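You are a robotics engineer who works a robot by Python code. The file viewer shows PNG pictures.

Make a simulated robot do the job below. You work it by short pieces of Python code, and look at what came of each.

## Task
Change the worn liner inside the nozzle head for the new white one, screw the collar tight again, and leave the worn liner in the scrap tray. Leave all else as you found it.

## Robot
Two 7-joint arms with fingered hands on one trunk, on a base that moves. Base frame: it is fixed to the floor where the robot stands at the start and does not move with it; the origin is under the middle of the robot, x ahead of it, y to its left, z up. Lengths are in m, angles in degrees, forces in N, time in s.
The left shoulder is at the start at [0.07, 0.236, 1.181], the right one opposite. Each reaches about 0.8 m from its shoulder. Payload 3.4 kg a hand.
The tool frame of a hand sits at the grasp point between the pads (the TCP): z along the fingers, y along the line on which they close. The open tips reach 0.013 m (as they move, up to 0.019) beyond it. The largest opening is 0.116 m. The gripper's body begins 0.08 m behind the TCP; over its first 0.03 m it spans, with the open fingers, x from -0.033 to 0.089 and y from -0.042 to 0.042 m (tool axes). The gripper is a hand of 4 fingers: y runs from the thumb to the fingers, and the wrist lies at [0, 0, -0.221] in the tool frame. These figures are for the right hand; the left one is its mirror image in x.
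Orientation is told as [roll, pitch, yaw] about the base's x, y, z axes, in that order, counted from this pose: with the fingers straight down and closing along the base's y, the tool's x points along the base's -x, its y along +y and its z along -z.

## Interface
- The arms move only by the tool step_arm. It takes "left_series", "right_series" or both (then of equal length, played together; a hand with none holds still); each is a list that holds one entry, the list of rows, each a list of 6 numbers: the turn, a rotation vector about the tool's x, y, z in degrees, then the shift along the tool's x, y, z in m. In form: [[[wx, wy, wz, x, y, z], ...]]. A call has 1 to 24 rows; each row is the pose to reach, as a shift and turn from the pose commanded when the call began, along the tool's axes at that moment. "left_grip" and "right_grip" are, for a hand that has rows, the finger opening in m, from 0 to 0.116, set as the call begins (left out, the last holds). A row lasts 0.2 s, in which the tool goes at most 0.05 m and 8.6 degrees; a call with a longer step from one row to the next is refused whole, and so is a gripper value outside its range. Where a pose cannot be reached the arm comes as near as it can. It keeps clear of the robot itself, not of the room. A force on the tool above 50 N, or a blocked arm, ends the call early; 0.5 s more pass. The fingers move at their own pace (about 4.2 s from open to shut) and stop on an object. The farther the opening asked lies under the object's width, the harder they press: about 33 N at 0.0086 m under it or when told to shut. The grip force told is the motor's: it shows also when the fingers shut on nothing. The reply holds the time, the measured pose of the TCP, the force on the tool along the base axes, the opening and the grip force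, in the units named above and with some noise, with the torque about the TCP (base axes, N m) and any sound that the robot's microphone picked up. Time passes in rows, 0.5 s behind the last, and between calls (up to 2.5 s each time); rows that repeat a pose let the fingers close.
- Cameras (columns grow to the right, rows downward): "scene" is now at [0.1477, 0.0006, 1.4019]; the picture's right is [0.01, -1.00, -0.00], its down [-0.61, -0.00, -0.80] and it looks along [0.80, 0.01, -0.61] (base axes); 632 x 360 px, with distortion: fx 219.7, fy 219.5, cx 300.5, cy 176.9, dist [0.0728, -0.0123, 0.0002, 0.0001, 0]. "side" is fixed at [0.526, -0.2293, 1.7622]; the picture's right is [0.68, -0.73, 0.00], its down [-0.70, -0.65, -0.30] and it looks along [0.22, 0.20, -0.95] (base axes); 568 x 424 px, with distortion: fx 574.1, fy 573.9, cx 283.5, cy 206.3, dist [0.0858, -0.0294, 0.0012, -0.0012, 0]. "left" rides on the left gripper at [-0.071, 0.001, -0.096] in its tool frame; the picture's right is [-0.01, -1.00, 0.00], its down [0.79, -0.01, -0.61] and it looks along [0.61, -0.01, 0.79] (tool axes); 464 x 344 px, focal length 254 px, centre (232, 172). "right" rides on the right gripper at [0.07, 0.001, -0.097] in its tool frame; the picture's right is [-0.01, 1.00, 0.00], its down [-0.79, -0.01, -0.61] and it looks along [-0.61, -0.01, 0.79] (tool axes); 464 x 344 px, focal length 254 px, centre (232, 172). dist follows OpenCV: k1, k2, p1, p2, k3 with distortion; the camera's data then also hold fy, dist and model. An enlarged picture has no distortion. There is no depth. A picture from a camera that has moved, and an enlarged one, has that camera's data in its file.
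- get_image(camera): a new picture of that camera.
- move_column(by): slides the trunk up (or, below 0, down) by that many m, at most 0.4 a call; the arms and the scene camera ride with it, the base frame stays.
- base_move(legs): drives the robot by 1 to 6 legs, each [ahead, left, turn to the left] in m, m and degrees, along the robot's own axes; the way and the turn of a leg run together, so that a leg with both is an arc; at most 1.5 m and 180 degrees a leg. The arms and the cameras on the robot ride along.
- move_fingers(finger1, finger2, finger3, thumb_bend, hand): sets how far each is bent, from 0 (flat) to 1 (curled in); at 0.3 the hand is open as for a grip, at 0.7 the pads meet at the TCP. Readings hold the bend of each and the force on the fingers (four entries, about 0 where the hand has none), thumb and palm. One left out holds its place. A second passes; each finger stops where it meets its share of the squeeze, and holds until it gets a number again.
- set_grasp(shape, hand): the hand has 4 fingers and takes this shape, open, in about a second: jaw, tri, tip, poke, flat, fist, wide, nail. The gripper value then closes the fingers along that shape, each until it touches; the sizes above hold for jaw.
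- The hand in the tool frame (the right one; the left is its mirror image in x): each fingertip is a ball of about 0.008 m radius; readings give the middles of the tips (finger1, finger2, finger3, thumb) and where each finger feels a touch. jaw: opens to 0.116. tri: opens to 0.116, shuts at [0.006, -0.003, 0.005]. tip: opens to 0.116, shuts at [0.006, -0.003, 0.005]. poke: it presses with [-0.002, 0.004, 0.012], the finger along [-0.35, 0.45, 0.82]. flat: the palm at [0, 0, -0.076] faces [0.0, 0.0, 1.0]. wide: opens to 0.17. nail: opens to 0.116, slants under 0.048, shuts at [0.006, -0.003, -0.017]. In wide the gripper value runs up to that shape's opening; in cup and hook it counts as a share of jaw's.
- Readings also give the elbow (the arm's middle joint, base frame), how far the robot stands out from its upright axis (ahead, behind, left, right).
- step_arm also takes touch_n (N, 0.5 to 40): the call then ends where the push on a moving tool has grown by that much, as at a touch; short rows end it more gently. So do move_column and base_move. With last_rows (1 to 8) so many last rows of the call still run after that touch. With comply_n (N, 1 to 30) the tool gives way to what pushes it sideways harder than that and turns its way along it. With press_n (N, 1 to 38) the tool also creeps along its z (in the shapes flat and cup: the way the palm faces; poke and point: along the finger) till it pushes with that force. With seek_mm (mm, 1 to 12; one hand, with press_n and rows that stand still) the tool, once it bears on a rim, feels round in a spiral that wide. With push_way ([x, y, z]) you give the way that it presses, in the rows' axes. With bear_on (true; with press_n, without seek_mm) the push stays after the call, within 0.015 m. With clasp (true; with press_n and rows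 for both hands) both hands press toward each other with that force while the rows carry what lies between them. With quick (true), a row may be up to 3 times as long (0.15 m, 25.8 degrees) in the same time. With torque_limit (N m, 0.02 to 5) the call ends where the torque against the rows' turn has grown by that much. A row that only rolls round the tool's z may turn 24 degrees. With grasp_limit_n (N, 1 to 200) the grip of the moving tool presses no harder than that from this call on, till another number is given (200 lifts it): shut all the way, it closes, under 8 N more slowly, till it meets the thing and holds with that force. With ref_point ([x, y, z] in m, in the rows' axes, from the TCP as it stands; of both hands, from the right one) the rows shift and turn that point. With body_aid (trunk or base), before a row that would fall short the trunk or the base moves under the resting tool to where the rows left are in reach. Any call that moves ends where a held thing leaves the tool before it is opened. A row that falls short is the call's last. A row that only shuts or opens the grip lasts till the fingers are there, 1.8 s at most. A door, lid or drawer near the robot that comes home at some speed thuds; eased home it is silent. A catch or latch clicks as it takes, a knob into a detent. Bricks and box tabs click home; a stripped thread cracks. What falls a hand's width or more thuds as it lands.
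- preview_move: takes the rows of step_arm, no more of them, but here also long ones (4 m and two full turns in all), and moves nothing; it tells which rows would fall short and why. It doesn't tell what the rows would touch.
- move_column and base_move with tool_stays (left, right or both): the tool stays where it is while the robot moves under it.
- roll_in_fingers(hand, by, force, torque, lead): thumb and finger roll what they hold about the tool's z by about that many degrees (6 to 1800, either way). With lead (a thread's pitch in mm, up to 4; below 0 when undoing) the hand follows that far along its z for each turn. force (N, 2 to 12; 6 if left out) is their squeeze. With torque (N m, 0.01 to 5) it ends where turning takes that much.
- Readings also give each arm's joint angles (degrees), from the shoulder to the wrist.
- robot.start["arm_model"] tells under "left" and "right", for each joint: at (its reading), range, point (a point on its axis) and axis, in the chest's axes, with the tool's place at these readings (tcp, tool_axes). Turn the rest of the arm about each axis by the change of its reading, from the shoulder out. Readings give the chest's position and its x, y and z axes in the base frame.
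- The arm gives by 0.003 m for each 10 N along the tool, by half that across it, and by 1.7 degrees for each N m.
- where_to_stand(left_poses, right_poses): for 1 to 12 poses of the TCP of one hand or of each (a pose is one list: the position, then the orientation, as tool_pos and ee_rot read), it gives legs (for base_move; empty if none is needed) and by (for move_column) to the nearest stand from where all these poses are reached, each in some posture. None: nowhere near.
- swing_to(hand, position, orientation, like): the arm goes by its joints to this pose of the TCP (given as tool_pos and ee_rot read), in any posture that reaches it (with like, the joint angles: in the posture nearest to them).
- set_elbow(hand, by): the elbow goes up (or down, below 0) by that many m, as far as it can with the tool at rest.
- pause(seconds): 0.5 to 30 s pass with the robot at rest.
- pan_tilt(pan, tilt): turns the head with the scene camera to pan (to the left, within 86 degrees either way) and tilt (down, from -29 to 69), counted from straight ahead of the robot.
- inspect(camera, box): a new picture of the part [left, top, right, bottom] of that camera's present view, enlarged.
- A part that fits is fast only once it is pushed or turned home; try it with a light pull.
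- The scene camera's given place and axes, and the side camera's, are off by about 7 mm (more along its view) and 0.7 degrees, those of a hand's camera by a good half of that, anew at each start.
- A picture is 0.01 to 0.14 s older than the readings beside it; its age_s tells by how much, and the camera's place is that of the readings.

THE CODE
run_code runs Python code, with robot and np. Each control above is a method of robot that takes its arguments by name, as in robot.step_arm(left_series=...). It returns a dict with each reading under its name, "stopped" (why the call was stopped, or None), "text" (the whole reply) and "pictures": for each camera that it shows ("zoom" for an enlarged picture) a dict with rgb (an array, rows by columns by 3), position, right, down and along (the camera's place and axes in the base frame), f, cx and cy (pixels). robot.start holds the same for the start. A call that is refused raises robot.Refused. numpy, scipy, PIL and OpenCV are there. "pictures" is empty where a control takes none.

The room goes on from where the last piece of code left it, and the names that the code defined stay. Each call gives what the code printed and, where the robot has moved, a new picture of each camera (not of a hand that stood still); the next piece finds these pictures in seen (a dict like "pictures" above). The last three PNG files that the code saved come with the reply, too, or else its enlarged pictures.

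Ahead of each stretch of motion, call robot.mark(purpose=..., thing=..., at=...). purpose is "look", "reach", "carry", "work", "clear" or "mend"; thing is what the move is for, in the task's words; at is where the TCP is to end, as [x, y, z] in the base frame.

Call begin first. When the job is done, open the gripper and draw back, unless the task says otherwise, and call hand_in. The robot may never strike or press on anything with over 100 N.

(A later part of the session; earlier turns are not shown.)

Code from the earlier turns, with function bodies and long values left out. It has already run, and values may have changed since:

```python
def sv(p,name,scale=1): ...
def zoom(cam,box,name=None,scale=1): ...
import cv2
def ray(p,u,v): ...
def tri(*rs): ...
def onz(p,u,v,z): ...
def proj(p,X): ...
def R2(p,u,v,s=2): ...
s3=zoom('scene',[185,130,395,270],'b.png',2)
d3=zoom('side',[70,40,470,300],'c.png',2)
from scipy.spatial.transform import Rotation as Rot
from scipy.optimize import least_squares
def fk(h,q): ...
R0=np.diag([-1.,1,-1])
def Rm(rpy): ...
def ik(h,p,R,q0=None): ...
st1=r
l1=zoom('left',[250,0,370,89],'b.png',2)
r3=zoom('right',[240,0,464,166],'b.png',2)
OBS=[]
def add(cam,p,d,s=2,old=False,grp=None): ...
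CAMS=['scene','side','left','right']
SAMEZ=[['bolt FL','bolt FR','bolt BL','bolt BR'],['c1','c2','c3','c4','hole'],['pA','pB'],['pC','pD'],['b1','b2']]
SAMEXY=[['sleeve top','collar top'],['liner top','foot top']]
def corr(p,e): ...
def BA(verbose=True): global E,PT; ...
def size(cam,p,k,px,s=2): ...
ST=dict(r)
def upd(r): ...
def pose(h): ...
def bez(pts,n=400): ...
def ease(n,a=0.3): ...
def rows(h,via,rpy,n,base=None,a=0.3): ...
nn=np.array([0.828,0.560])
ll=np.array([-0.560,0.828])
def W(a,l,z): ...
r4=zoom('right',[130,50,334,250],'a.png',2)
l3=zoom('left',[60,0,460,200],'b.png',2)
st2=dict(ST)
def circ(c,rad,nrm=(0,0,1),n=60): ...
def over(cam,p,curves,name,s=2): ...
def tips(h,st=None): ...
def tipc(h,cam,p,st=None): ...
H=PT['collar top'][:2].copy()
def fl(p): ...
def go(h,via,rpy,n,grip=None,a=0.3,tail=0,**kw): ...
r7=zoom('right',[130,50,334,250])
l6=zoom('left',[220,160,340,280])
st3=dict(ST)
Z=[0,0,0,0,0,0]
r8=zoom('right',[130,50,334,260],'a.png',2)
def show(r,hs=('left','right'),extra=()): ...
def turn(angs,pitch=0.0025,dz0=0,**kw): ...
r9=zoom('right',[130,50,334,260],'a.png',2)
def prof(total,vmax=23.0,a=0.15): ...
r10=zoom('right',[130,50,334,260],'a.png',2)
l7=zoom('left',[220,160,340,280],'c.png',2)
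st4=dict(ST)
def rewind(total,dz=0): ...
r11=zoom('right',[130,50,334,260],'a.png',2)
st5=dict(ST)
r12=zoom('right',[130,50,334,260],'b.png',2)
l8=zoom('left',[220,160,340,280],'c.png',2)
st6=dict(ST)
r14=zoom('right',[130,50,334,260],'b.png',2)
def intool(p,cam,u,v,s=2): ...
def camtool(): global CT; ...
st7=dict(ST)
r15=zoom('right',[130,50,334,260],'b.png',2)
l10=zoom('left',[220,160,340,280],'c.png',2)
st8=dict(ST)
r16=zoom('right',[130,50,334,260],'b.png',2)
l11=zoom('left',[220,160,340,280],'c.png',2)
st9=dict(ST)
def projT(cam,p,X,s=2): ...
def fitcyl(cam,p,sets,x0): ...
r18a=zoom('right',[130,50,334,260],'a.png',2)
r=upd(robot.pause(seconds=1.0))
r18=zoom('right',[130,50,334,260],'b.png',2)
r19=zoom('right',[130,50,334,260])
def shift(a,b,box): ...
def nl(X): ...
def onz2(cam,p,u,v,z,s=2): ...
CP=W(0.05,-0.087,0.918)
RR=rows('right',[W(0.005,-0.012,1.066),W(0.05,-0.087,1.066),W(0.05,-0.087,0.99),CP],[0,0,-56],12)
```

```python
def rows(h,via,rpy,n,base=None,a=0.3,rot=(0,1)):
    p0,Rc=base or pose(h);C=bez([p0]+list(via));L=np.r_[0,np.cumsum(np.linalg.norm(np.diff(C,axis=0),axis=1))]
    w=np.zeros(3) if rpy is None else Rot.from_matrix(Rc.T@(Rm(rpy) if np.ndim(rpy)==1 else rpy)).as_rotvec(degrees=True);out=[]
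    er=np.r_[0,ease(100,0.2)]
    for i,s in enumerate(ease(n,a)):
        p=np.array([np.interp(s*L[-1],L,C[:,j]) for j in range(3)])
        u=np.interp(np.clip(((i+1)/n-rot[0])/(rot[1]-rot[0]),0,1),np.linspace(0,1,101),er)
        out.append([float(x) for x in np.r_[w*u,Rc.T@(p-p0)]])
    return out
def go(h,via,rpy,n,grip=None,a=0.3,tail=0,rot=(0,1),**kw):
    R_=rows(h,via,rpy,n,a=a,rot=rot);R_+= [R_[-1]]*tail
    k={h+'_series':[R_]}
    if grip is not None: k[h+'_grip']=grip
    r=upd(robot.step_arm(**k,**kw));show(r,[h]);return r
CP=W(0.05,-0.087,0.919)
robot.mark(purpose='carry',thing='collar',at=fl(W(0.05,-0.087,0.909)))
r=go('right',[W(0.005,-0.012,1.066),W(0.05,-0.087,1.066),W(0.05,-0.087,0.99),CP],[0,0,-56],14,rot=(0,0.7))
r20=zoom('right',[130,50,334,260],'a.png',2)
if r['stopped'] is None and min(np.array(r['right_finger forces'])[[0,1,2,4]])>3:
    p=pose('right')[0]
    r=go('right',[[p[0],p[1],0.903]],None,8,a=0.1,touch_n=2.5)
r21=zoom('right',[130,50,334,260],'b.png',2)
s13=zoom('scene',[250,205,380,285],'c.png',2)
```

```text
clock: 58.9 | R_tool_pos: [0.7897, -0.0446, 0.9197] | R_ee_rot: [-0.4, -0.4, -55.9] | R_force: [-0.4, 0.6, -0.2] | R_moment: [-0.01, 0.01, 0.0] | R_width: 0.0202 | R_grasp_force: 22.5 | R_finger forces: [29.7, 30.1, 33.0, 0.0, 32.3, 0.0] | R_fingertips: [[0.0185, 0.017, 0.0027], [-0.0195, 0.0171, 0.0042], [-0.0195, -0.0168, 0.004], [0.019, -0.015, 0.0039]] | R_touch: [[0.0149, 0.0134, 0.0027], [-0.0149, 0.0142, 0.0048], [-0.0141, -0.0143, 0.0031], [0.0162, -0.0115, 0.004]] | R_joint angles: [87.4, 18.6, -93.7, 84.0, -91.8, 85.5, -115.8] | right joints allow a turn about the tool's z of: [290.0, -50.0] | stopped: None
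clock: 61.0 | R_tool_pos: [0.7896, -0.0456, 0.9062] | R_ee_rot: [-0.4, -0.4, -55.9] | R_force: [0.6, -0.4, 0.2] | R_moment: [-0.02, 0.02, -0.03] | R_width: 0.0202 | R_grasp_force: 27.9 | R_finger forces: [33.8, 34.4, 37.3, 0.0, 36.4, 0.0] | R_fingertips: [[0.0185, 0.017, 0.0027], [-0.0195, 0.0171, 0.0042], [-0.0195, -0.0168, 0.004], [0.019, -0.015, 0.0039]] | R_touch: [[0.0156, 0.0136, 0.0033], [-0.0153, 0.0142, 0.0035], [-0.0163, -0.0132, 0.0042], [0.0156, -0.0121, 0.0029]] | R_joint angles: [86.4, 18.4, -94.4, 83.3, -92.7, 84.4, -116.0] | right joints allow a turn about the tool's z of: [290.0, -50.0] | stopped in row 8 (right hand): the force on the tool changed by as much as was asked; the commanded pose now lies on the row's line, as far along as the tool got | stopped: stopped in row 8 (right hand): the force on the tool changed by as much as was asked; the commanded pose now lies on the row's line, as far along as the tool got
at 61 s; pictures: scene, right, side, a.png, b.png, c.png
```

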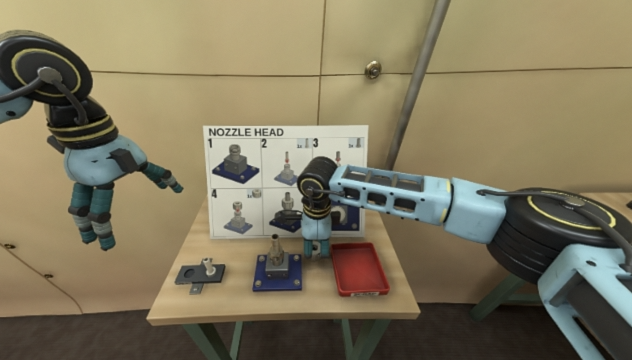

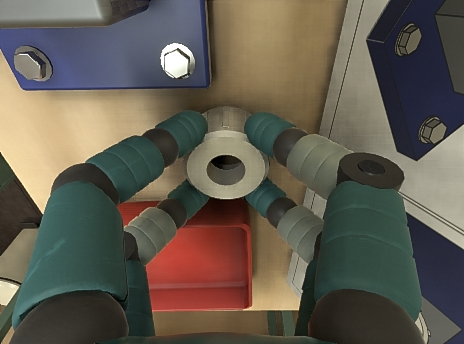

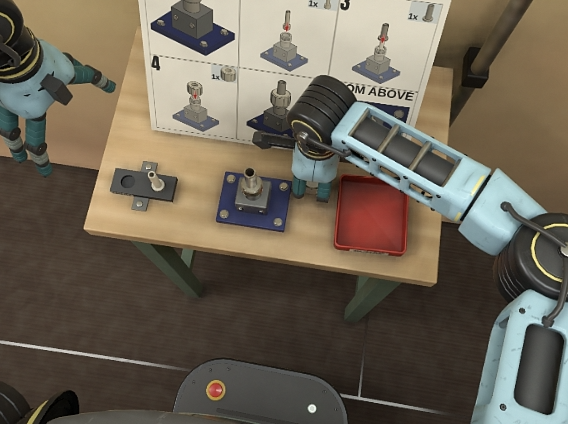

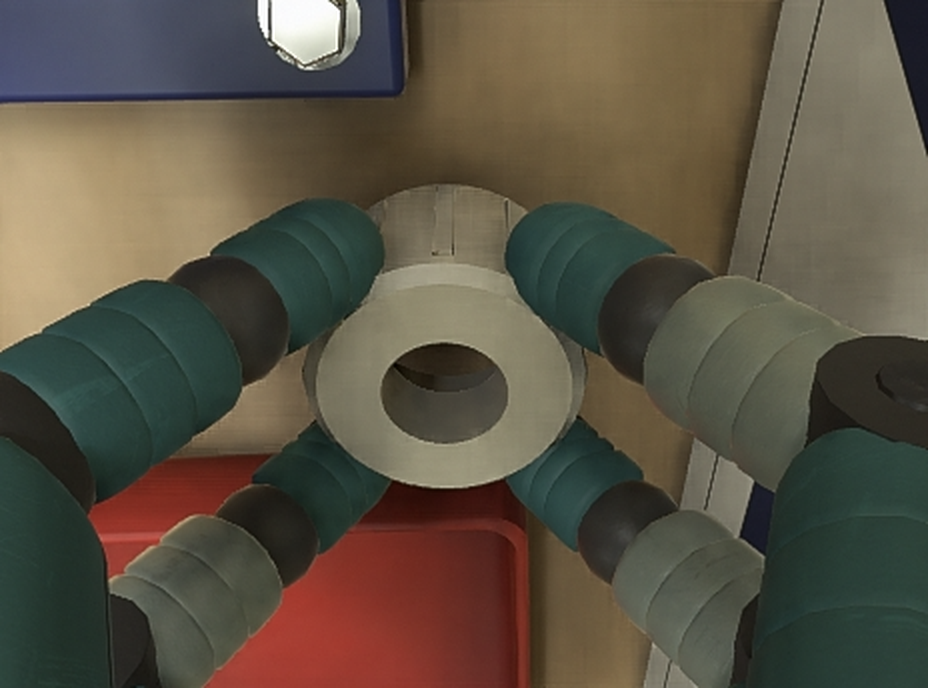

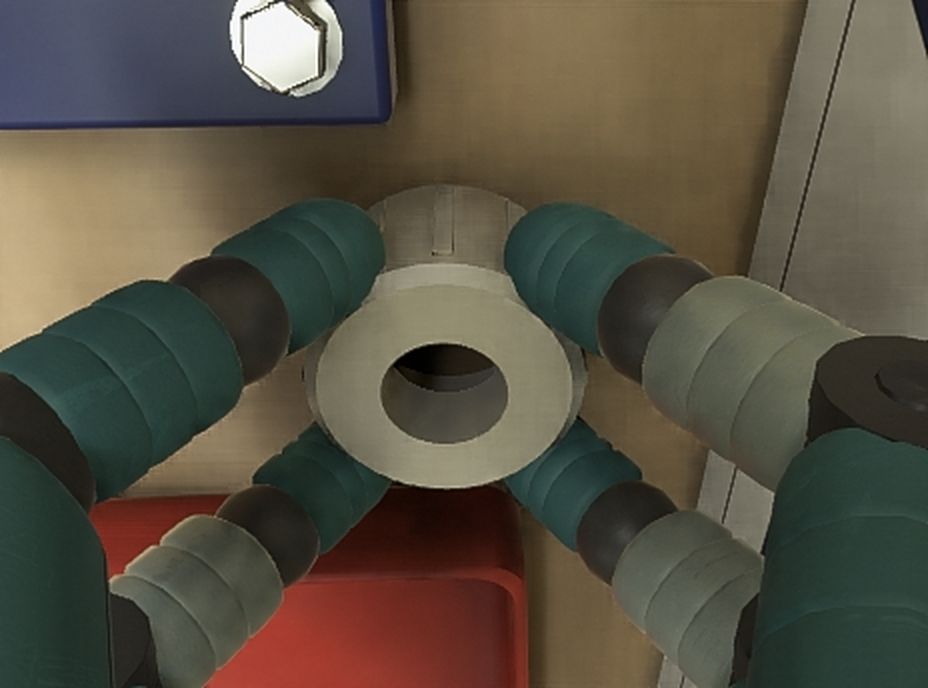

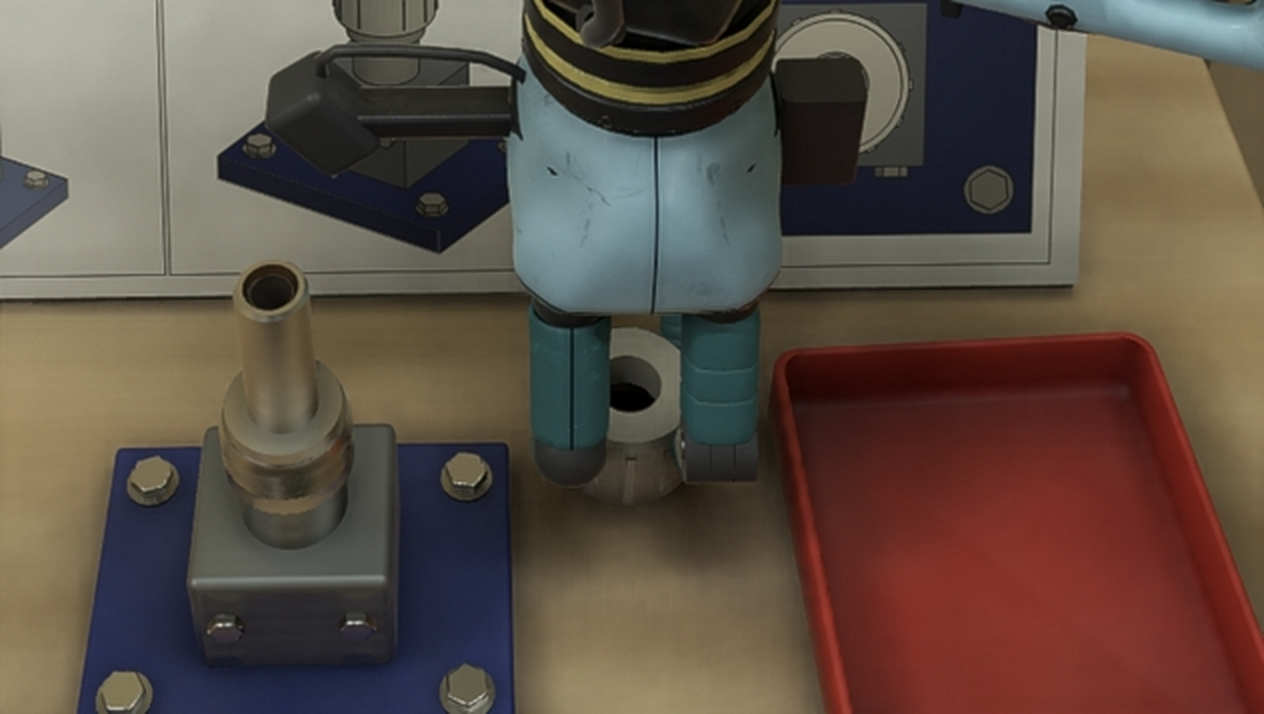

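```python
st10=dict(ST)
def auto(cam,p,pts,named={},s=2,cands=('bolt FL','bolt FR','bolt BL','bolt BR','b1','b2','pA','pB','pC','pD','pM')):
    q=corr(p,E[cam]);d=dict(named)
    for uv in pts:
        ds={k:np.linalg.norm((proj(q,PT[k])+.5)*s-.5-uv) for k in cands};k=min(ds,key=ds.get);d[k]=uv;print(k,round(ds[k]),end='; ')
    print();return d
GRIP=[]
for i,(p,pts,nm,g) in enumerate([(r8,[(221,42)],{'sleeve top':(437,616)},1),(r9,[(683,129),(220,203)],{'sleeve top':(435,612)},1),(r10,[(208,160),(674,163),(372,640)],{'sleeve top':(439,592)},1),(r12,[(214,157),(676,160),(376,633)],{'sleeve top':(439,578)},1),(r14,[(217,153),(673,157),(375,627)],{'sleeve top':(441,557)},1),(r15,[(222,144),(665,149),(373,611)],{},0),(r16,[(267,68),(628,72),(436,653),(314,614)],{},0),(r21,[(281,47)],{},0)]):
    add('right',p,auto('right',p,pts,nm),grp=('r',i))
    if g: GRIP.append(p)
import inspect as _i
def BA(verbose=True):
    global E,PT
    names=sorted({o[2] for o in OBS}); grps=sorted({o[6] for o in OBS},key=str)
    X0=[PT[k] if k in PT else tri(*[ray(o[1],o[3],o[4]) for o in OBS if o[2]==k])[0] for k in names]
    x0=np.r_[np.ravel([E[c] for c in CAMS]),np.zeros(3+6*len(grps)),np.ravel(X0)]
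    def un(x): return {c:x[6*i:6*i+6] for i,c in enumerate(CAMS)},x[24:27],dict(zip(grps,x[27:27+6*len(grps)].reshape(-1,6))),dict(zip(names,x[27+6*len(grps):].reshape(-1,3)))
    def f(x):
        E,od,G,PT=un(x);res=[];cache={}
        Ro=Rot.from_rotvec([0,0,od[2]]).as_matrix()
        for cam,p,k,u,v,old,g in OBS:
            if id(p) not in cache: cache[id(p)]=corr(p,E[cam]+G[g])
            q=cache[id(p)];X=PT[k]
            if old: X=Ro@(X-[.7,0,0])+[.7+od[0],od[1],0]
            dist=(X-q['position'])@q['along']
            res+=list((proj(q,X)-[u,v])/p['f']*dist/0.0003)
        for c in CAMS:
            s=1 if c in('scene','side') else 0.6
            res+=list(E[c][:3]/(np.array([.005,.005,.01])*s))+list(E[c][3:]/(np.radians(0.5)*s))
        for g in grps: res+=list(G[g][:3]/0.0007)+list(G[g][3:]/np.radians(0.13))
        res+=list(od/[.004,.004,.005])
        for g in SAMEZ: res+=[(PT[k][2]-PT[g[0]][2])/0.0002 for k in g[1:]]
        for g in SAMEXY:
            for k in g[1:]: res+=list((PT[k]-PT[g[0]])[:2]/0.0003)
        res+=list((np.mean([PT[k] for k in SAMEZ[0]],0)-PT['collar top'])[:2]/0.0002)
        res+=list((PT['collar top'][:2]-[0.6993,-0.0001])/0.0004)
        return np.array(res)
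    s=least_squares(f,x0,x_scale=0.001,loss='soft_l1',f_scale=2)
    E,od,G,PT=un(s.x);sd=un(np.sqrt(np.diag(np.linalg.inv(s.jac.T@s.jac))))
    print('cost',s.cost,'od',od.round(4))
    for c in CAMS: print(c,(E[c][:3]*1000).round(1),np.degrees(E[c][3:]).round(2),(sd[0][c][:3]*1000).round(1))
    for k in ('collar top','sleeve top','liner top','foot top','bolt FL','hole'): print(k,PT[k].round(4),(sd[3][k]*1000).round(1))
    rr=s.fun[:2*len(OBS)].reshape(-1,2)
    print([(o[0],o[2],a.round(1)) for o,a in zip(OBS,rr) if np.abs(a).max()>2]);camtool()
np.set_printoptions(suppress=True)
BA()
for p,a in[(r8,(437,616)),(r10,(439,592)),(r12,(439,578)),(r14,(441,557))]:
    o,d=intool(p,'right',*a);print((o+d*(0-o[0])/d[0]).round(4))
for p,s_ in[(r4,st2),(r7,st3),(r10,st4),(r11,st5),(r12,st6),(r15,st8),(r16,st9),(r21,st10),(robot.start['pictures']['right'],robot.start)]:
    R=Rm(s_['right_ee_rot']);print((R.T@(p['position']-s_['right_tool_pos'])).round(4),(R.T@p['along']).round(4))
print(CT)
```

```text
bolt FR 10; 
bolt FL 9; bolt BR 7; 
bolt FR 9; bolt BL 8; pA 5; 
bolt FR 8; bolt BL 6; pA 7; 
bolt FR 10; bolt BL 9; pA 7; 
bolt FR 10; bolt BL 10; pA 10; 
bolt FR 12; bolt BL 8; pD 9; pM 7; 
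bolt BR 32; 
cost 58.61784966297007 od [ 0.0009 -0.     -0.0003]
scene [ 0.6  2.8 17.3] [-0.42  0.22 -0.01] [1.3 2.5 2.2]
side [-3.  -0.  -2.9] [-0.    0.01 -0.2 ] [2.  2.2 3.3]
left [-0.6  6.6  4.1] [-0.04  0.13 -0.2 ] [1.  2.  2.5]
right [ 2.6 -1.9 -1.3] [-0.17  0.22  0.43] [0.5 1.8 2.4]
collar top [ 0.6991 -0.0002  0.9867] [0.3 0.3 3. ]
sleeve top [ 0.6991 -0.0001  1.0177] [0.4 0.3 3. ]
liner top [0.6116 0.1282 0.9435] [0.5 0.5 3. ]
foot top [0.6115 0.1282 0.8969] [0.5 0.5 3.1]
bolt FL [0.6499 0.0185 0.896 ] [0.4 0.4 3.1]
hole [0.5833 0.1696 0.8909] [0.6 0.6 3.1]
[('side', 'c2', array([-2.7,  0.9])), ('right', 'b2', array([-0.2, -2.3])), ('right', 'c2', array([0.4, 4.1])), ('scene', 'collar top', array([ 0.7, -2.3]))]
[ 0.     -0.0012 -0.0391]
[ 0.     -0.001  -0.0358]
[ 0.     -0.001  -0.0338]
[ 0.     -0.0009 -0.0307]
[ 0.0701  0.0037 -0.0985] [-0.6076 -0.0044  0.7942]
[ 0.0711  0.0007 -0.0972] [-0.6054 -0.0064  0.7958]
[ 0.0706  0.0004 -0.098 ] [-0.6054 -0.0063  0.7959]
[ 0.0694  0.0012 -0.0985] [-0.6057 -0.0027  0.7956]
[ 0.07   -0.     -0.0984] [-0.6094 -0.0065  0.7928]
[ 0.0698 -0.0003 -0.0974] [-0.6047 -0.0058  0.7964]
[ 0.0701  0.0001 -0.0977] [-0.6056 -0.0073  0.7959]
[ 0.0705 -0.0009 -0.0969] [-0.6041 -0.001   0.797 ]
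[ 0.0708 -0.0002 -0.0963] [-0.6061 -0.007   0.7955]
{'left': (array([-0.06202238,  0.00201998, -0.09798087]), array([[-0.01234687,  0.79326661,  0.60879644],
       [-0.99995822, -0.01020121, -0.00691568],
       [ 0.0007182 , -0.60881743,  0.79340299]])), 'right': (array([ 0.07307489,  0.00241903, -0.09622527]), array([[-0.01263465, -0.79352242, -0.60849149],
       [ 0.99994482, -0.01348126, -0.00325046],
       [-0.00567478, -0.60844831,  0.79368491]]))}
at 61 s; pictures: none, as the robot has not moved
```

```python
def pnp(cam,p,d,s=2):
    def f(g):
        q=corr(p,E[cam]+g);res=[]
        for k,uv in d.items(): res+=list(((proj(q,PT[k])+.5)*s-.5-uv)/s/p['f']*((PT[k]-q['position'])@q['along'])/0.0002)
        return res+list(g[:3]/0.002)+list(g[3:]/np.radians(0.15))
    g=least_squares(f,np.zeros(6),x_scale=.001).x;return g,corr(p,E[cam]+g)
for g in sorted({o[6] for o in OBS if o[0]=='right'},key=str):
    os_=[o for o in OBS if o[6]==g];p=os_[0][1]
    gg,q=pnp('right',p,{o[2]:(o[3],o[4]) for o in os_ if o[1] is p},s=1);print(g,(gg[:3]*1000).round(1),np.degrees(gg[3:]).round(2),(q['position']-corr(p,E['right'])['position']).round(4))
def fkw(h,s_=None):
    s_=s_ or ST;p,R,_=fk(h,s_[h+'_joint angles']);A=np.array(s_['chest axes']).T;return A@p+s_['chest position'],A@R
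for s_ in(robot.start,st1,st2,st3,st4,st5,st6,st7,st8,st9,st10):
    print(np.round(fkw('right',s_)[0],4),s_['right_tool_pos'],np.round(fkw('left',s_)[0],4),s_['left_tool_pos'])
for p,s_ in[(robot.start['pictures']['left'],robot.start),(l1,st1),(l3,st2),(l6,st3),(l7,st4),(l8,st6),(l10,st8),(l11,st9)]:
    R=Rm(s_['left_ee_rot']);print(p['position'],(R.T@(p['position']-s_['left_tool_pos'])).round(4),(R.T@p['along']).round(4))
```

```text
('r', 0) [ 0.4  0.  -0.1] [-0.01 -0.07 -0.1 ] [-0.0002  0.0004  0.0001]
('r', 1) [-0.3  0.4  0.1] [-0.09 -0.04  0.14] [0.0005 0.0002 0.0002]
('r', 2) [-0.5  0.1  0.1] [-0.05  0.01  0.05] [ 0.0001 -0.0005  0.    ]
('r', 3) [-0.2 -0.3  0.1] [0.07 0.04 0.02] [-0.0002 -0.0002 -0.0003]
('r', 4) [0.2 0.  0.3] [-0.01 -0.01  0.01] [ 0.0002  0.0003 -0.0002]
('r', 5) [ 0.6 -0.  -0.6] [ 0.01  0.07 -0.05] [-0.0004  0.0006  0.0004]
('r', 6) [ 0.8 -0.6  0.3] [-0.16  0.01 -0.  ] [-0.0003  0.0008 -0.0006]
('r', 7) [0.4 0.2 0.2] [-0.  0.  0.] [ 0.0004  0.     -0.    ]
('right', (np.float64(0.46), np.float64(-0.21), np.float64(1.29))) [0.5 0.9 0. ] [ 0.04  0.05 -0.1 ] [0.0007 0.0005 0.0005]
('right', (np.float64(0.65), np.float64(-0.05), np.float64(1.14))) [-1.7 -0.7 -0.2] [-0.02 -0.13 -0.03] [ 0.0007 -0.0017 -0.0003]
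('right', (np.float64(0.86), np.float64(-0.22), np.float64(1.29))) [-0.1 -0.4 -0.6] [0.07 0.03 0.03] [-0.0006 -0.0004  0.0003]
[ 0.523  -0.215   1.1941] [0.5282, -0.2143, 1.192] [0.4185 0.1463 1.1608] [0.4241, 0.147, 1.1583]
[ 0.916  -0.18    1.1931] [0.9193, -0.1778, 1.1912] [0.6319 0.0657 1.1616] [0.6348, 0.0665, 1.158]
[ 0.698  -0.0027  1.0476] [0.7016, -0.0018, 1.0449] [0.5696 0.19   1.1036] [0.5738, 0.1926, 1.1019]
[ 0.696  -0.0022  0.9804] [0.6989, -0.0001, 0.9791] [0.5688 0.1906 1.1036] [0.5727, 0.1921, 1.1016]
[ 0.6963 -0.0005  0.9806] [0.6998, 0.001, 0.9796] [0.5694 0.1916 1.1028] [0.5735, 0.1929, 1.1009]
[ 0.6956 -0.0026  0.9813] [0.6984, -0.0021, 0.9801] [0.5689 0.1902 1.1023] [0.5729, 0.1921, 1.1015]
[ 0.6964 -0.002   0.9837] [0.6988, 0.001, 0.9816] [0.5699 0.1899 1.1031] [0.5736, 0.1926, 1.1011]
[ 0.6971 -0.0009  0.9876] [0.6994, -0.0006, 0.9865] [0.5699 0.1915 1.104 ] [0.573, 0.1921, 1.1015]
[0.6966 0.0002 0.9937] [0.6987, 0.0006, 0.992] [0.5697 0.1915 1.1041] [0.5729, 0.1921, 1.1015]
[ 0.6974 -0.001   1.0531] [0.6987, -0.0005, 1.0515] [0.5697 0.1915 1.1041] [0.5729, 0.1921, 1.1015]
[ 0.7879 -0.0453  0.9087] [0.7896, -0.0456, 0.9062] [0.5696 0.1916 1.1035] [0.5732, 0.1922, 1.1013]
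[0.4939 0.1485 1.2555] [-0.0698  0.0015 -0.0972] [ 0.6083 -0.0047  0.7938]
[0.6946 0.1072 1.2558] [-0.072   0.0017 -0.0981] [ 0.6077 -0.0071  0.7942]
[0.5546 0.2632 1.1979] [-0.0728  0.0026 -0.0963] [ 0.6073 -0.0067  0.7944]
[0.5534 0.263  1.1985] [-0.0731  0.0024 -0.0972] [ 0.6064 -0.0031  0.7951]
[0.5553 0.2637 1.1967] [-0.0726  0.0016 -0.0962] [ 0.6062 -0.003   0.7954]
[0.5554 0.2633 1.1969] [-0.0725  0.0016 -0.0962] [ 0.6059 -0.003   0.7955]
[0.5547 0.2627 1.1973] [-0.0726  0.0016 -0.0961] [ 0.6071 -0.0036  0.7946]
[0.5547 0.2627 1.1973] [-0.0726  0.0016 -0.0961] [ 0.6071 -0.0036  0.7946]
at 61 s; pictures: none, as the robot has not moved
```

```python
NOM={}
for h,L in {'right':[(r7,st3),(r10,st4),(r11,st5),(r12,st6),(r15,st8),(r16,st9),(r21,st10),(robot.start['pictures']['right'],robot.start),(r4,st2),(r3,st1)],'left':[(robot.start['pictures']['left'],robot.start),(l1,st1),(l3,st2),(l10,st8)]}.items():
    ps=[];Rs=[]
    for p,s_ in L:
        R=Rm(s_[h+'_ee_rot']);ps.append(R.T@(p['position']-s_[h+'_tool_pos']));Rs.append(R.T@np.array([p['right'],p['down'],p['along']]).T)
    NOM[h]=(np.mean(ps,0),Rot.from_matrix(Rs).mean().as_matrix())
NOM['left']=(np.array([-0.0712,0.0013,-0.0963]),NOM['left'][1]);NOM['right']=(np.array([0.0703,0.0009,-0.0974]),NOM['right'][1])
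def camtool():
    global CT
    CT={h:(NOM[h][0]+NOM[h][1]@E[h][:3],NOM[h][1]@Rot.from_rotvec(E[h][3:]).as_matrix()) for h in NOM}
camtool();print(CT)
for p,a in[(r8,(437,616)),(r14,(441,557))]:
    o,d=intool(p,'right',*a);print((o+d*(0-o[0])/d[0]).round(4))
H=PT['collar top'][:2].copy()
robot.mark(purpose='reach',thing='worn liner',at=fl(ST['left_tool_pos']))
r=upd(robot.set_grasp(shape='tip',hand='left'));print(r['text'])
```

```text
{'right': (array([ 0.07257548,  0.00355028, -0.09732943]), array([[-0.01237159, -0.7935317 , -0.60840314],
       [ 0.9998958 , -0.01434405, -0.00162366],
       [-0.00743854, -0.60835984,  0.79362647]])), 'left': (array([-0.06342178,  0.00181837, -0.09707388]), array([[-0.01258876,  0.7937862 ,  0.60806661],
       [-0.99992075, -0.00993656, -0.00772985],
       [-0.00009376, -0.60811573,  0.79384838]]))}
[ 0.      0.0001 -0.0406]
[ 0.      0.0004 -0.0323]
clock: 61.9
left_tool_pos: [0.5729, 0.1921, 1.1015]
left_ee_rot: [0.0, 0.2, 103.2]
left_force: [0.9, -0.1, -0.1]
left_moment: [0.0, 0.0, 0.01]
left_width: 0.1159
left_grasp_force: 0.0
left_shape: tip
left_bend: [0.3, 0.3, 0.3, 0.3]
left_finger forces: [0.1, 0.1, 0.0, 0.0, 0.1, 0.1]
left_fingertips: [[-0.0187, 0.0658, 0.005], [0.0188, 0.0665, 0.0048], [0.0193, -0.0655, 0.0056], [-0.019, -0.0659, 0.0042]]
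left_joint angles: [114.1, 63.1, -93.2, 105.5, -74.2, 104.4, 24.3]
left_elbow: [0.2772, 0.2171, 1.2421]
right_tool_pos: [0.7895, -0.0456, 0.9063]
right_ee_rot: [-0.4, -0.4, -55.9]
right_force: [-0.4, 0.3, 0.3]
right_moment: [0.0, -0.02, -0.01]
right_width: 0.0203
right_grasp_force: 22.2
right_shape: jaw
right_bend: [0.64, 0.64, 0.64, 0.64]
right_finger forces: [29.8, 30.2, 33.0, 0.0, 32.4, 0.0]
right_fingertips: [[0.0185, 0.017, 0.0027], [-0.0195, 0.0171, 0.0042], [-0.0195, -0.0168, 0.004], [0.019, -0.015, 0.0039]]
right_touch: [[0.0152, 0.0138, 0.0033], [-0.0155, 0.014, 0.003], [-0.0149, -0.0138, 0.0041], [0.0167, -0.012, 0.0038]]
right_joint angles: [86.3, 18.4, -94.4, 83.4, -92.7, 84.3, -116.0]
right_elbow: [0.8036, -0.3501, 1.161]
trunk travel left (down, up): [-0.688, 0.252]
robot x, y, heading: [0.3618, -0.2861, 32.9]
stands out: [0.55, 0.263, 0.534, 0.358]
chest position: [0.3611, -0.2811, 1.1817]
chest axes: [[0.8388, 0.5444, -0.003], [-0.5444, 0.8388, -0.001], [0.002, 0.0024, 1.0]]
head pan, tilt: [0.4, 37.2]
at 62 s; pictures: scene, side
```

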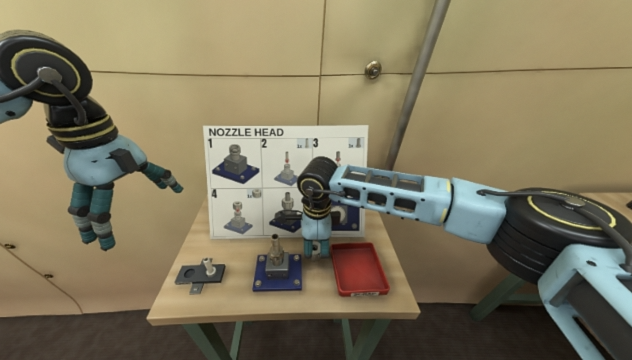

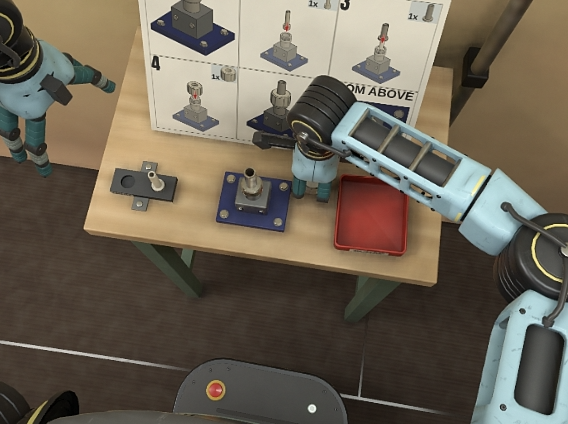

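```python
RR=[Z]+rows('right',[W(0.05,-0.087,1.0),W(0.0,-0.075,1.035),W(0,-0.04,1.025),W(0,-0.024,1.012)],[0,0,-56],11)
p0,Rc=pose('right')
for w in RR:
    p=p0+Rc@w[3:];print(nl(p),round(p[2],3),[round(float(np.linalg.norm((p+Rc@[0.019,y,0])[:2]-H))-0.0165,3) for y in(0.028,-0.028)])
robot.mark(purpose='reach',thing='sleeve over the worn liner',at=fl(W(0,-0.019,1.004)))
r=upd(robot.step_arm(right_series=[RR],right_grip=0.04,left_series=[[Z]*len(RR)],left_grip=0.034));show(r)
r22=zoom('right',[130,20,334,230],'a.png',2)
l13=zoom('left',[60,40,460,340],'b.png',2)
s14=zoom('scene',[250,205,380,285],'c.png',2)
```

```text
[ 0.0494 -0.0882] 0.906 [0.087, 0.056]
[ 0.0494 -0.0882] 0.91 [0.087, 0.056]
[ 0.0493 -0.088 ] 0.922 [0.087, 0.056]
[ 0.0486 -0.0875] 0.941 [0.086, 0.055]
[ 0.0462 -0.0866] 0.966 [0.084, 0.054]
[ 0.041 -0.085] 0.991 [0.079, 0.051]
[ 0.0296 -0.0821] 1.013 [0.069, 0.047]
[ 0.0098 -0.0749] 1.027 [0.051, 0.042]
[-0.     -0.0541] 1.029 [0.028, 0.028]
[ 0.     -0.0366] 1.021 [0.017, 0.017]
[-0.    -0.027] 1.014 [0.013, 0.013]
[ 0.    -0.024] 1.012 [0.012, 0.012]
clock: 66.0 | L_tool_pos: [0.5729, 0.1921, 1.1015] | L_ee_rot: [0.0, 0.2, 103.2] | L_force: [-0.9, 0.0, 0.1] | L_moment: [-0.03, 0.0, -0.02] | L_width: 0.0329 | L_grasp_force: 0.1 | L_finger forces: [0.1, 0.0, 0.0, 0.1, 0.1, 0.0] | L_fingertips: [[-0.019, 0.0242, 0.0045], [0.0192, 0.0259, 0.0053], [0.0186, -0.0251, 0.0056], [-0.0188, -0.0251, 0.0048]] | L_joint angles: [114.1, 63.0, -93.2, 105.5, -74.2, 104.4, 24.3] | R_tool_pos: [0.7116, -0.0207, 1.0117] | R_ee_rot: [0.0, 0.3, -56.3] | R_force: [-0.3, 0.5, 0.9] | R_moment: [0.0, -0.04, 0.0] | R_width: 0.0395 | R_grasp_force: 0.1 | R_finger forces: [0.0, 0.1, 0.0, 0.1, 0.0, 0.0] | R_fingertips: [[0.0189, 0.0278, 0.0053], [-0.0191, 0.0277, 0.0035], [-0.0189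, -0.0274, 0.0046], [0.0186, -0.0276, 0.0045]] | R_joint angles: [95.6, 11.3, -87.1, 88.4, -84.8, 93.8, -103.3] | left joints allow a turn about the tool's z of: [190.0, -150.0] | right joints allow a turn about the tool's z of: [280.0, -60.0] | stopped: None
at 66 s; pictures: scene, right, left, side, a.png, b.png, c.png
```

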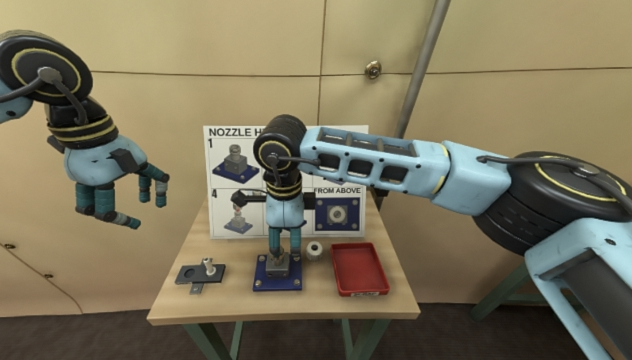

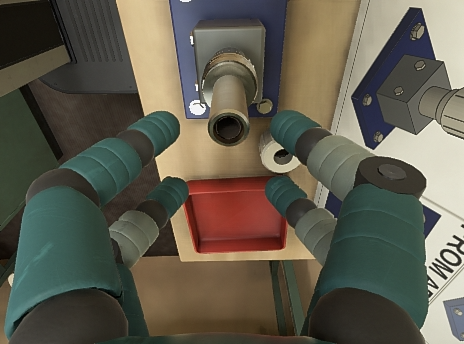

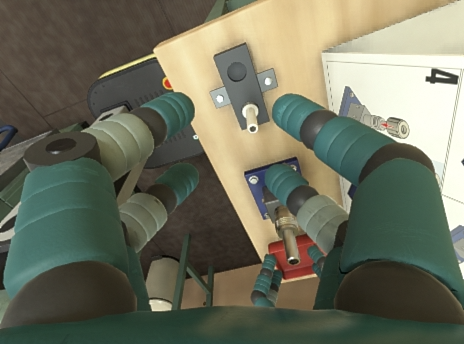

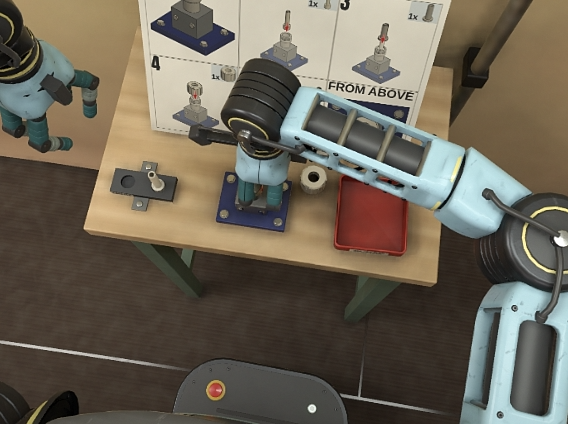

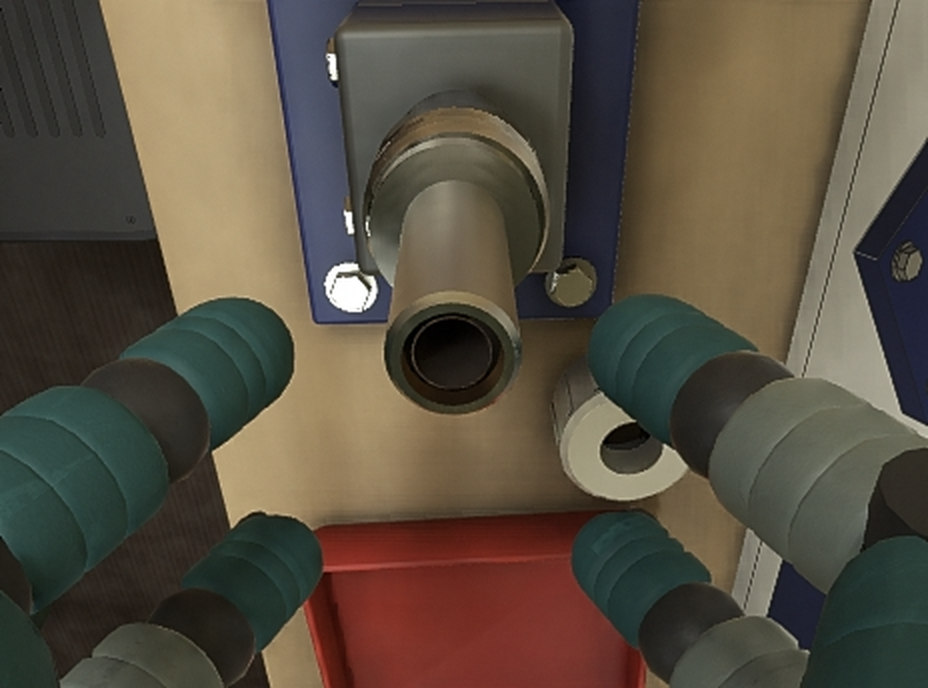

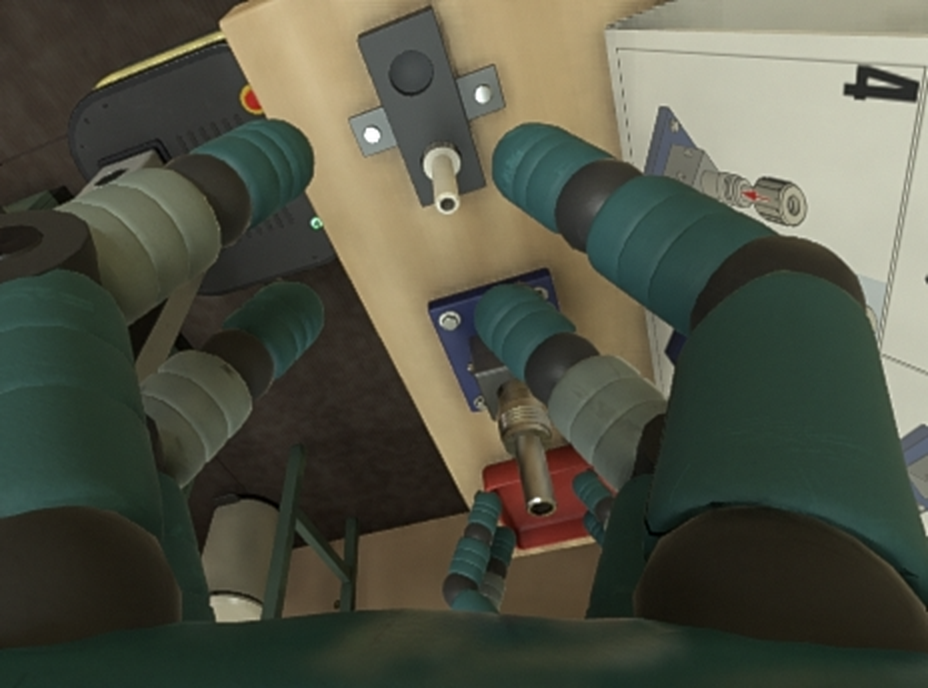

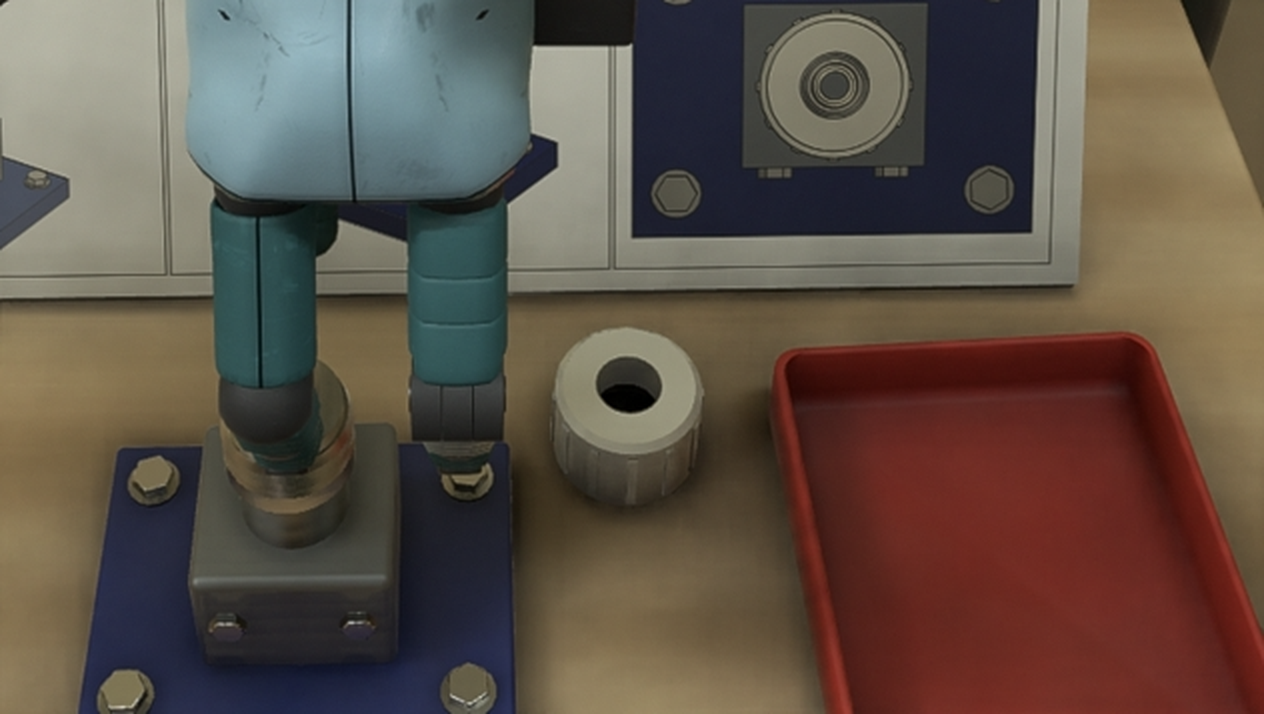

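```python
st11=dict(ST)
def toolvis(h,p,d):
    g,q=pnp(h,p,d);A=np.array([q['right'],q['down'],q['along']]).T;R=A@CT[h][1].T;t=q['position']-R@CT[h][0]
    print('vis tcp',t.round(4),Rot.from_matrix(R@R0).as_euler('xyz',degrees=True).round(2),'read',ST[h+'_tool_pos'],ST[h+'_ee_rot'],'g',(g[:3]*1000).round(1),'res',[np.round((proj(q,PT[k])+.5)*2-.5-uv,1) for k,uv in d.items()]);return t,R
t_,R_=toolvis('right',r22,{'bolt FR':(347,291),'bolt BR':(574,286),'sleeve top':(453,359)})
print(R_.T@(PT['sleeve top']-t_), R_.T@(np.r_[H,1.0]-t_))
o,d=intool(r22,'right',453,359);print('by size',o+d*(0.017*r22['f']*2/137))
for uv in[(294,350),(589,350)]:
    o,d=intool(r22,'right',*uv);print(o+d*(0.019-o[0])/d[0])
over('right',r22,[circ(np.r_[H,z],0.0155) for z in(0.976,)]+[circ(PT['sleeve top'],0.0063),circ(np.r_[H,0.976],0.0085)],'a.png')
```

```text
vis tcp [ 0.7115 -0.023   1.008 ] [ -0.1    0.22 -56.29] read [0.7116, -0.0207, 1.0117] [0.0, 0.3, -56.3] g [ 0.  -0.5  2.3] res [array([0.1, 0.2]), array([-0.6, -0.2]), array([1. , 0.1])]
[ 0.02599719  0.00238053 -0.00959902] [0.02582833 0.00235334 0.00808089]
by size [ 0.02344177  0.00220389 -0.0047548 ]
[ 0.019      -0.01995232  0.00691301]
[0.019     0.0207362 0.0056377]
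at 66 s; pictures: a.png
```

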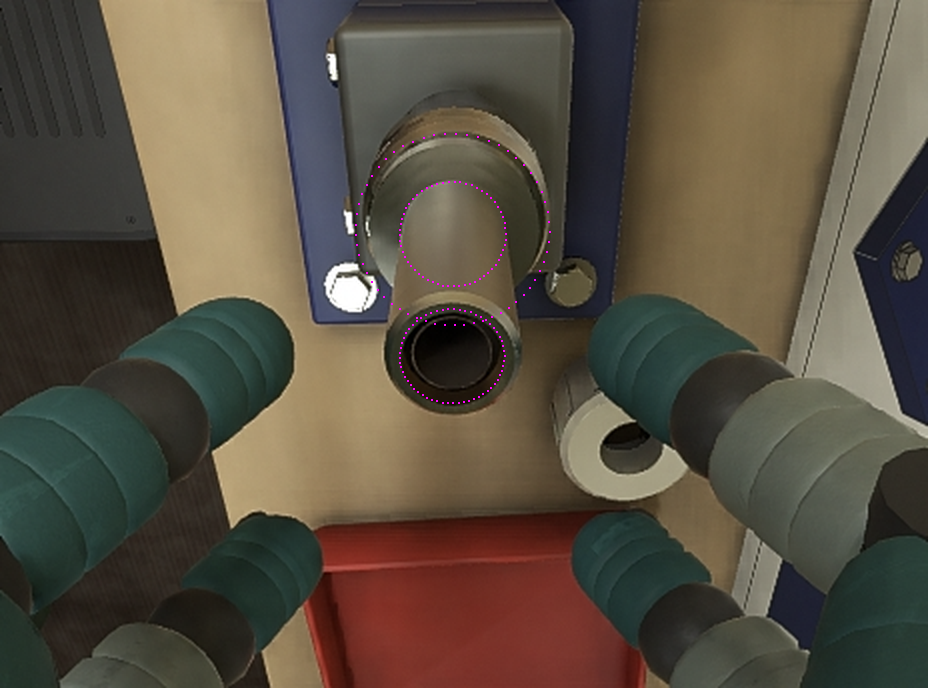

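```python
def rel(h,d,n=2,grip=None,w=(0,0,0),a=0.3,tail=0,**kw):
    R_=[[float(x) for x in np.r_[w,d]*s] for s in ease(n,a)];R_+=[R_[-1]]*tail
    k={h+'_series':[R_]}
    if grip is not None: k[h+'_grip']=grip
    r=upd(robot.step_arm(**k,**kw));show(r,[h]);return r
r=rel('right',[0.0053,0.0018,0.008],3,grip=0.025)
r23=zoom('right',[150,40,310,200],'a.png',2)
s15=zoom('scene',[235,220,335,280]);over('scene',s15,tipc('right','scene',s15)+[[np.r_[H,z] for z in np.arange(0.93,1.02,0.002)]],'b.png')
d5=zoom('side',[210,150,310,225]);over('side',d5,tipc('right','side',d5)+[[np.r_[H,z] for z in np.arange(0.93,1.02,0.002)]],'c.png')
```

```text
clock: 67.0 | R_tool_pos: [0.7102, -0.0156, 1.0046] | R_ee_rot: [0.0, 0.3, -56.3] | R_force: [0.2, 0.4, -1.0] | R_moment: [-0.01, -0.05, 0.02] | R_width: 0.024 | R_grasp_force: 0.0 | R_finger forces: [0.0, 0.1, 0.0, 0.1, 0.0, 0.0] | R_fingertips: [[0.0188, 0.0156, 0.004], [-0.0197, 0.018, 0.0029], [-0.0185, -0.0167, 0.0025], [0.0188, -0.0172, 0.0032]] | R_joint angles: [94.9, 10.3, -87.6, 87.2, -85.4, 93.1, -103.7] | right joints allow a turn about the tool's z of: [280.0, -60.0] | stopped: None
at 67 s; pictures: scene, right, side, a.png, b.png, c.png
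```

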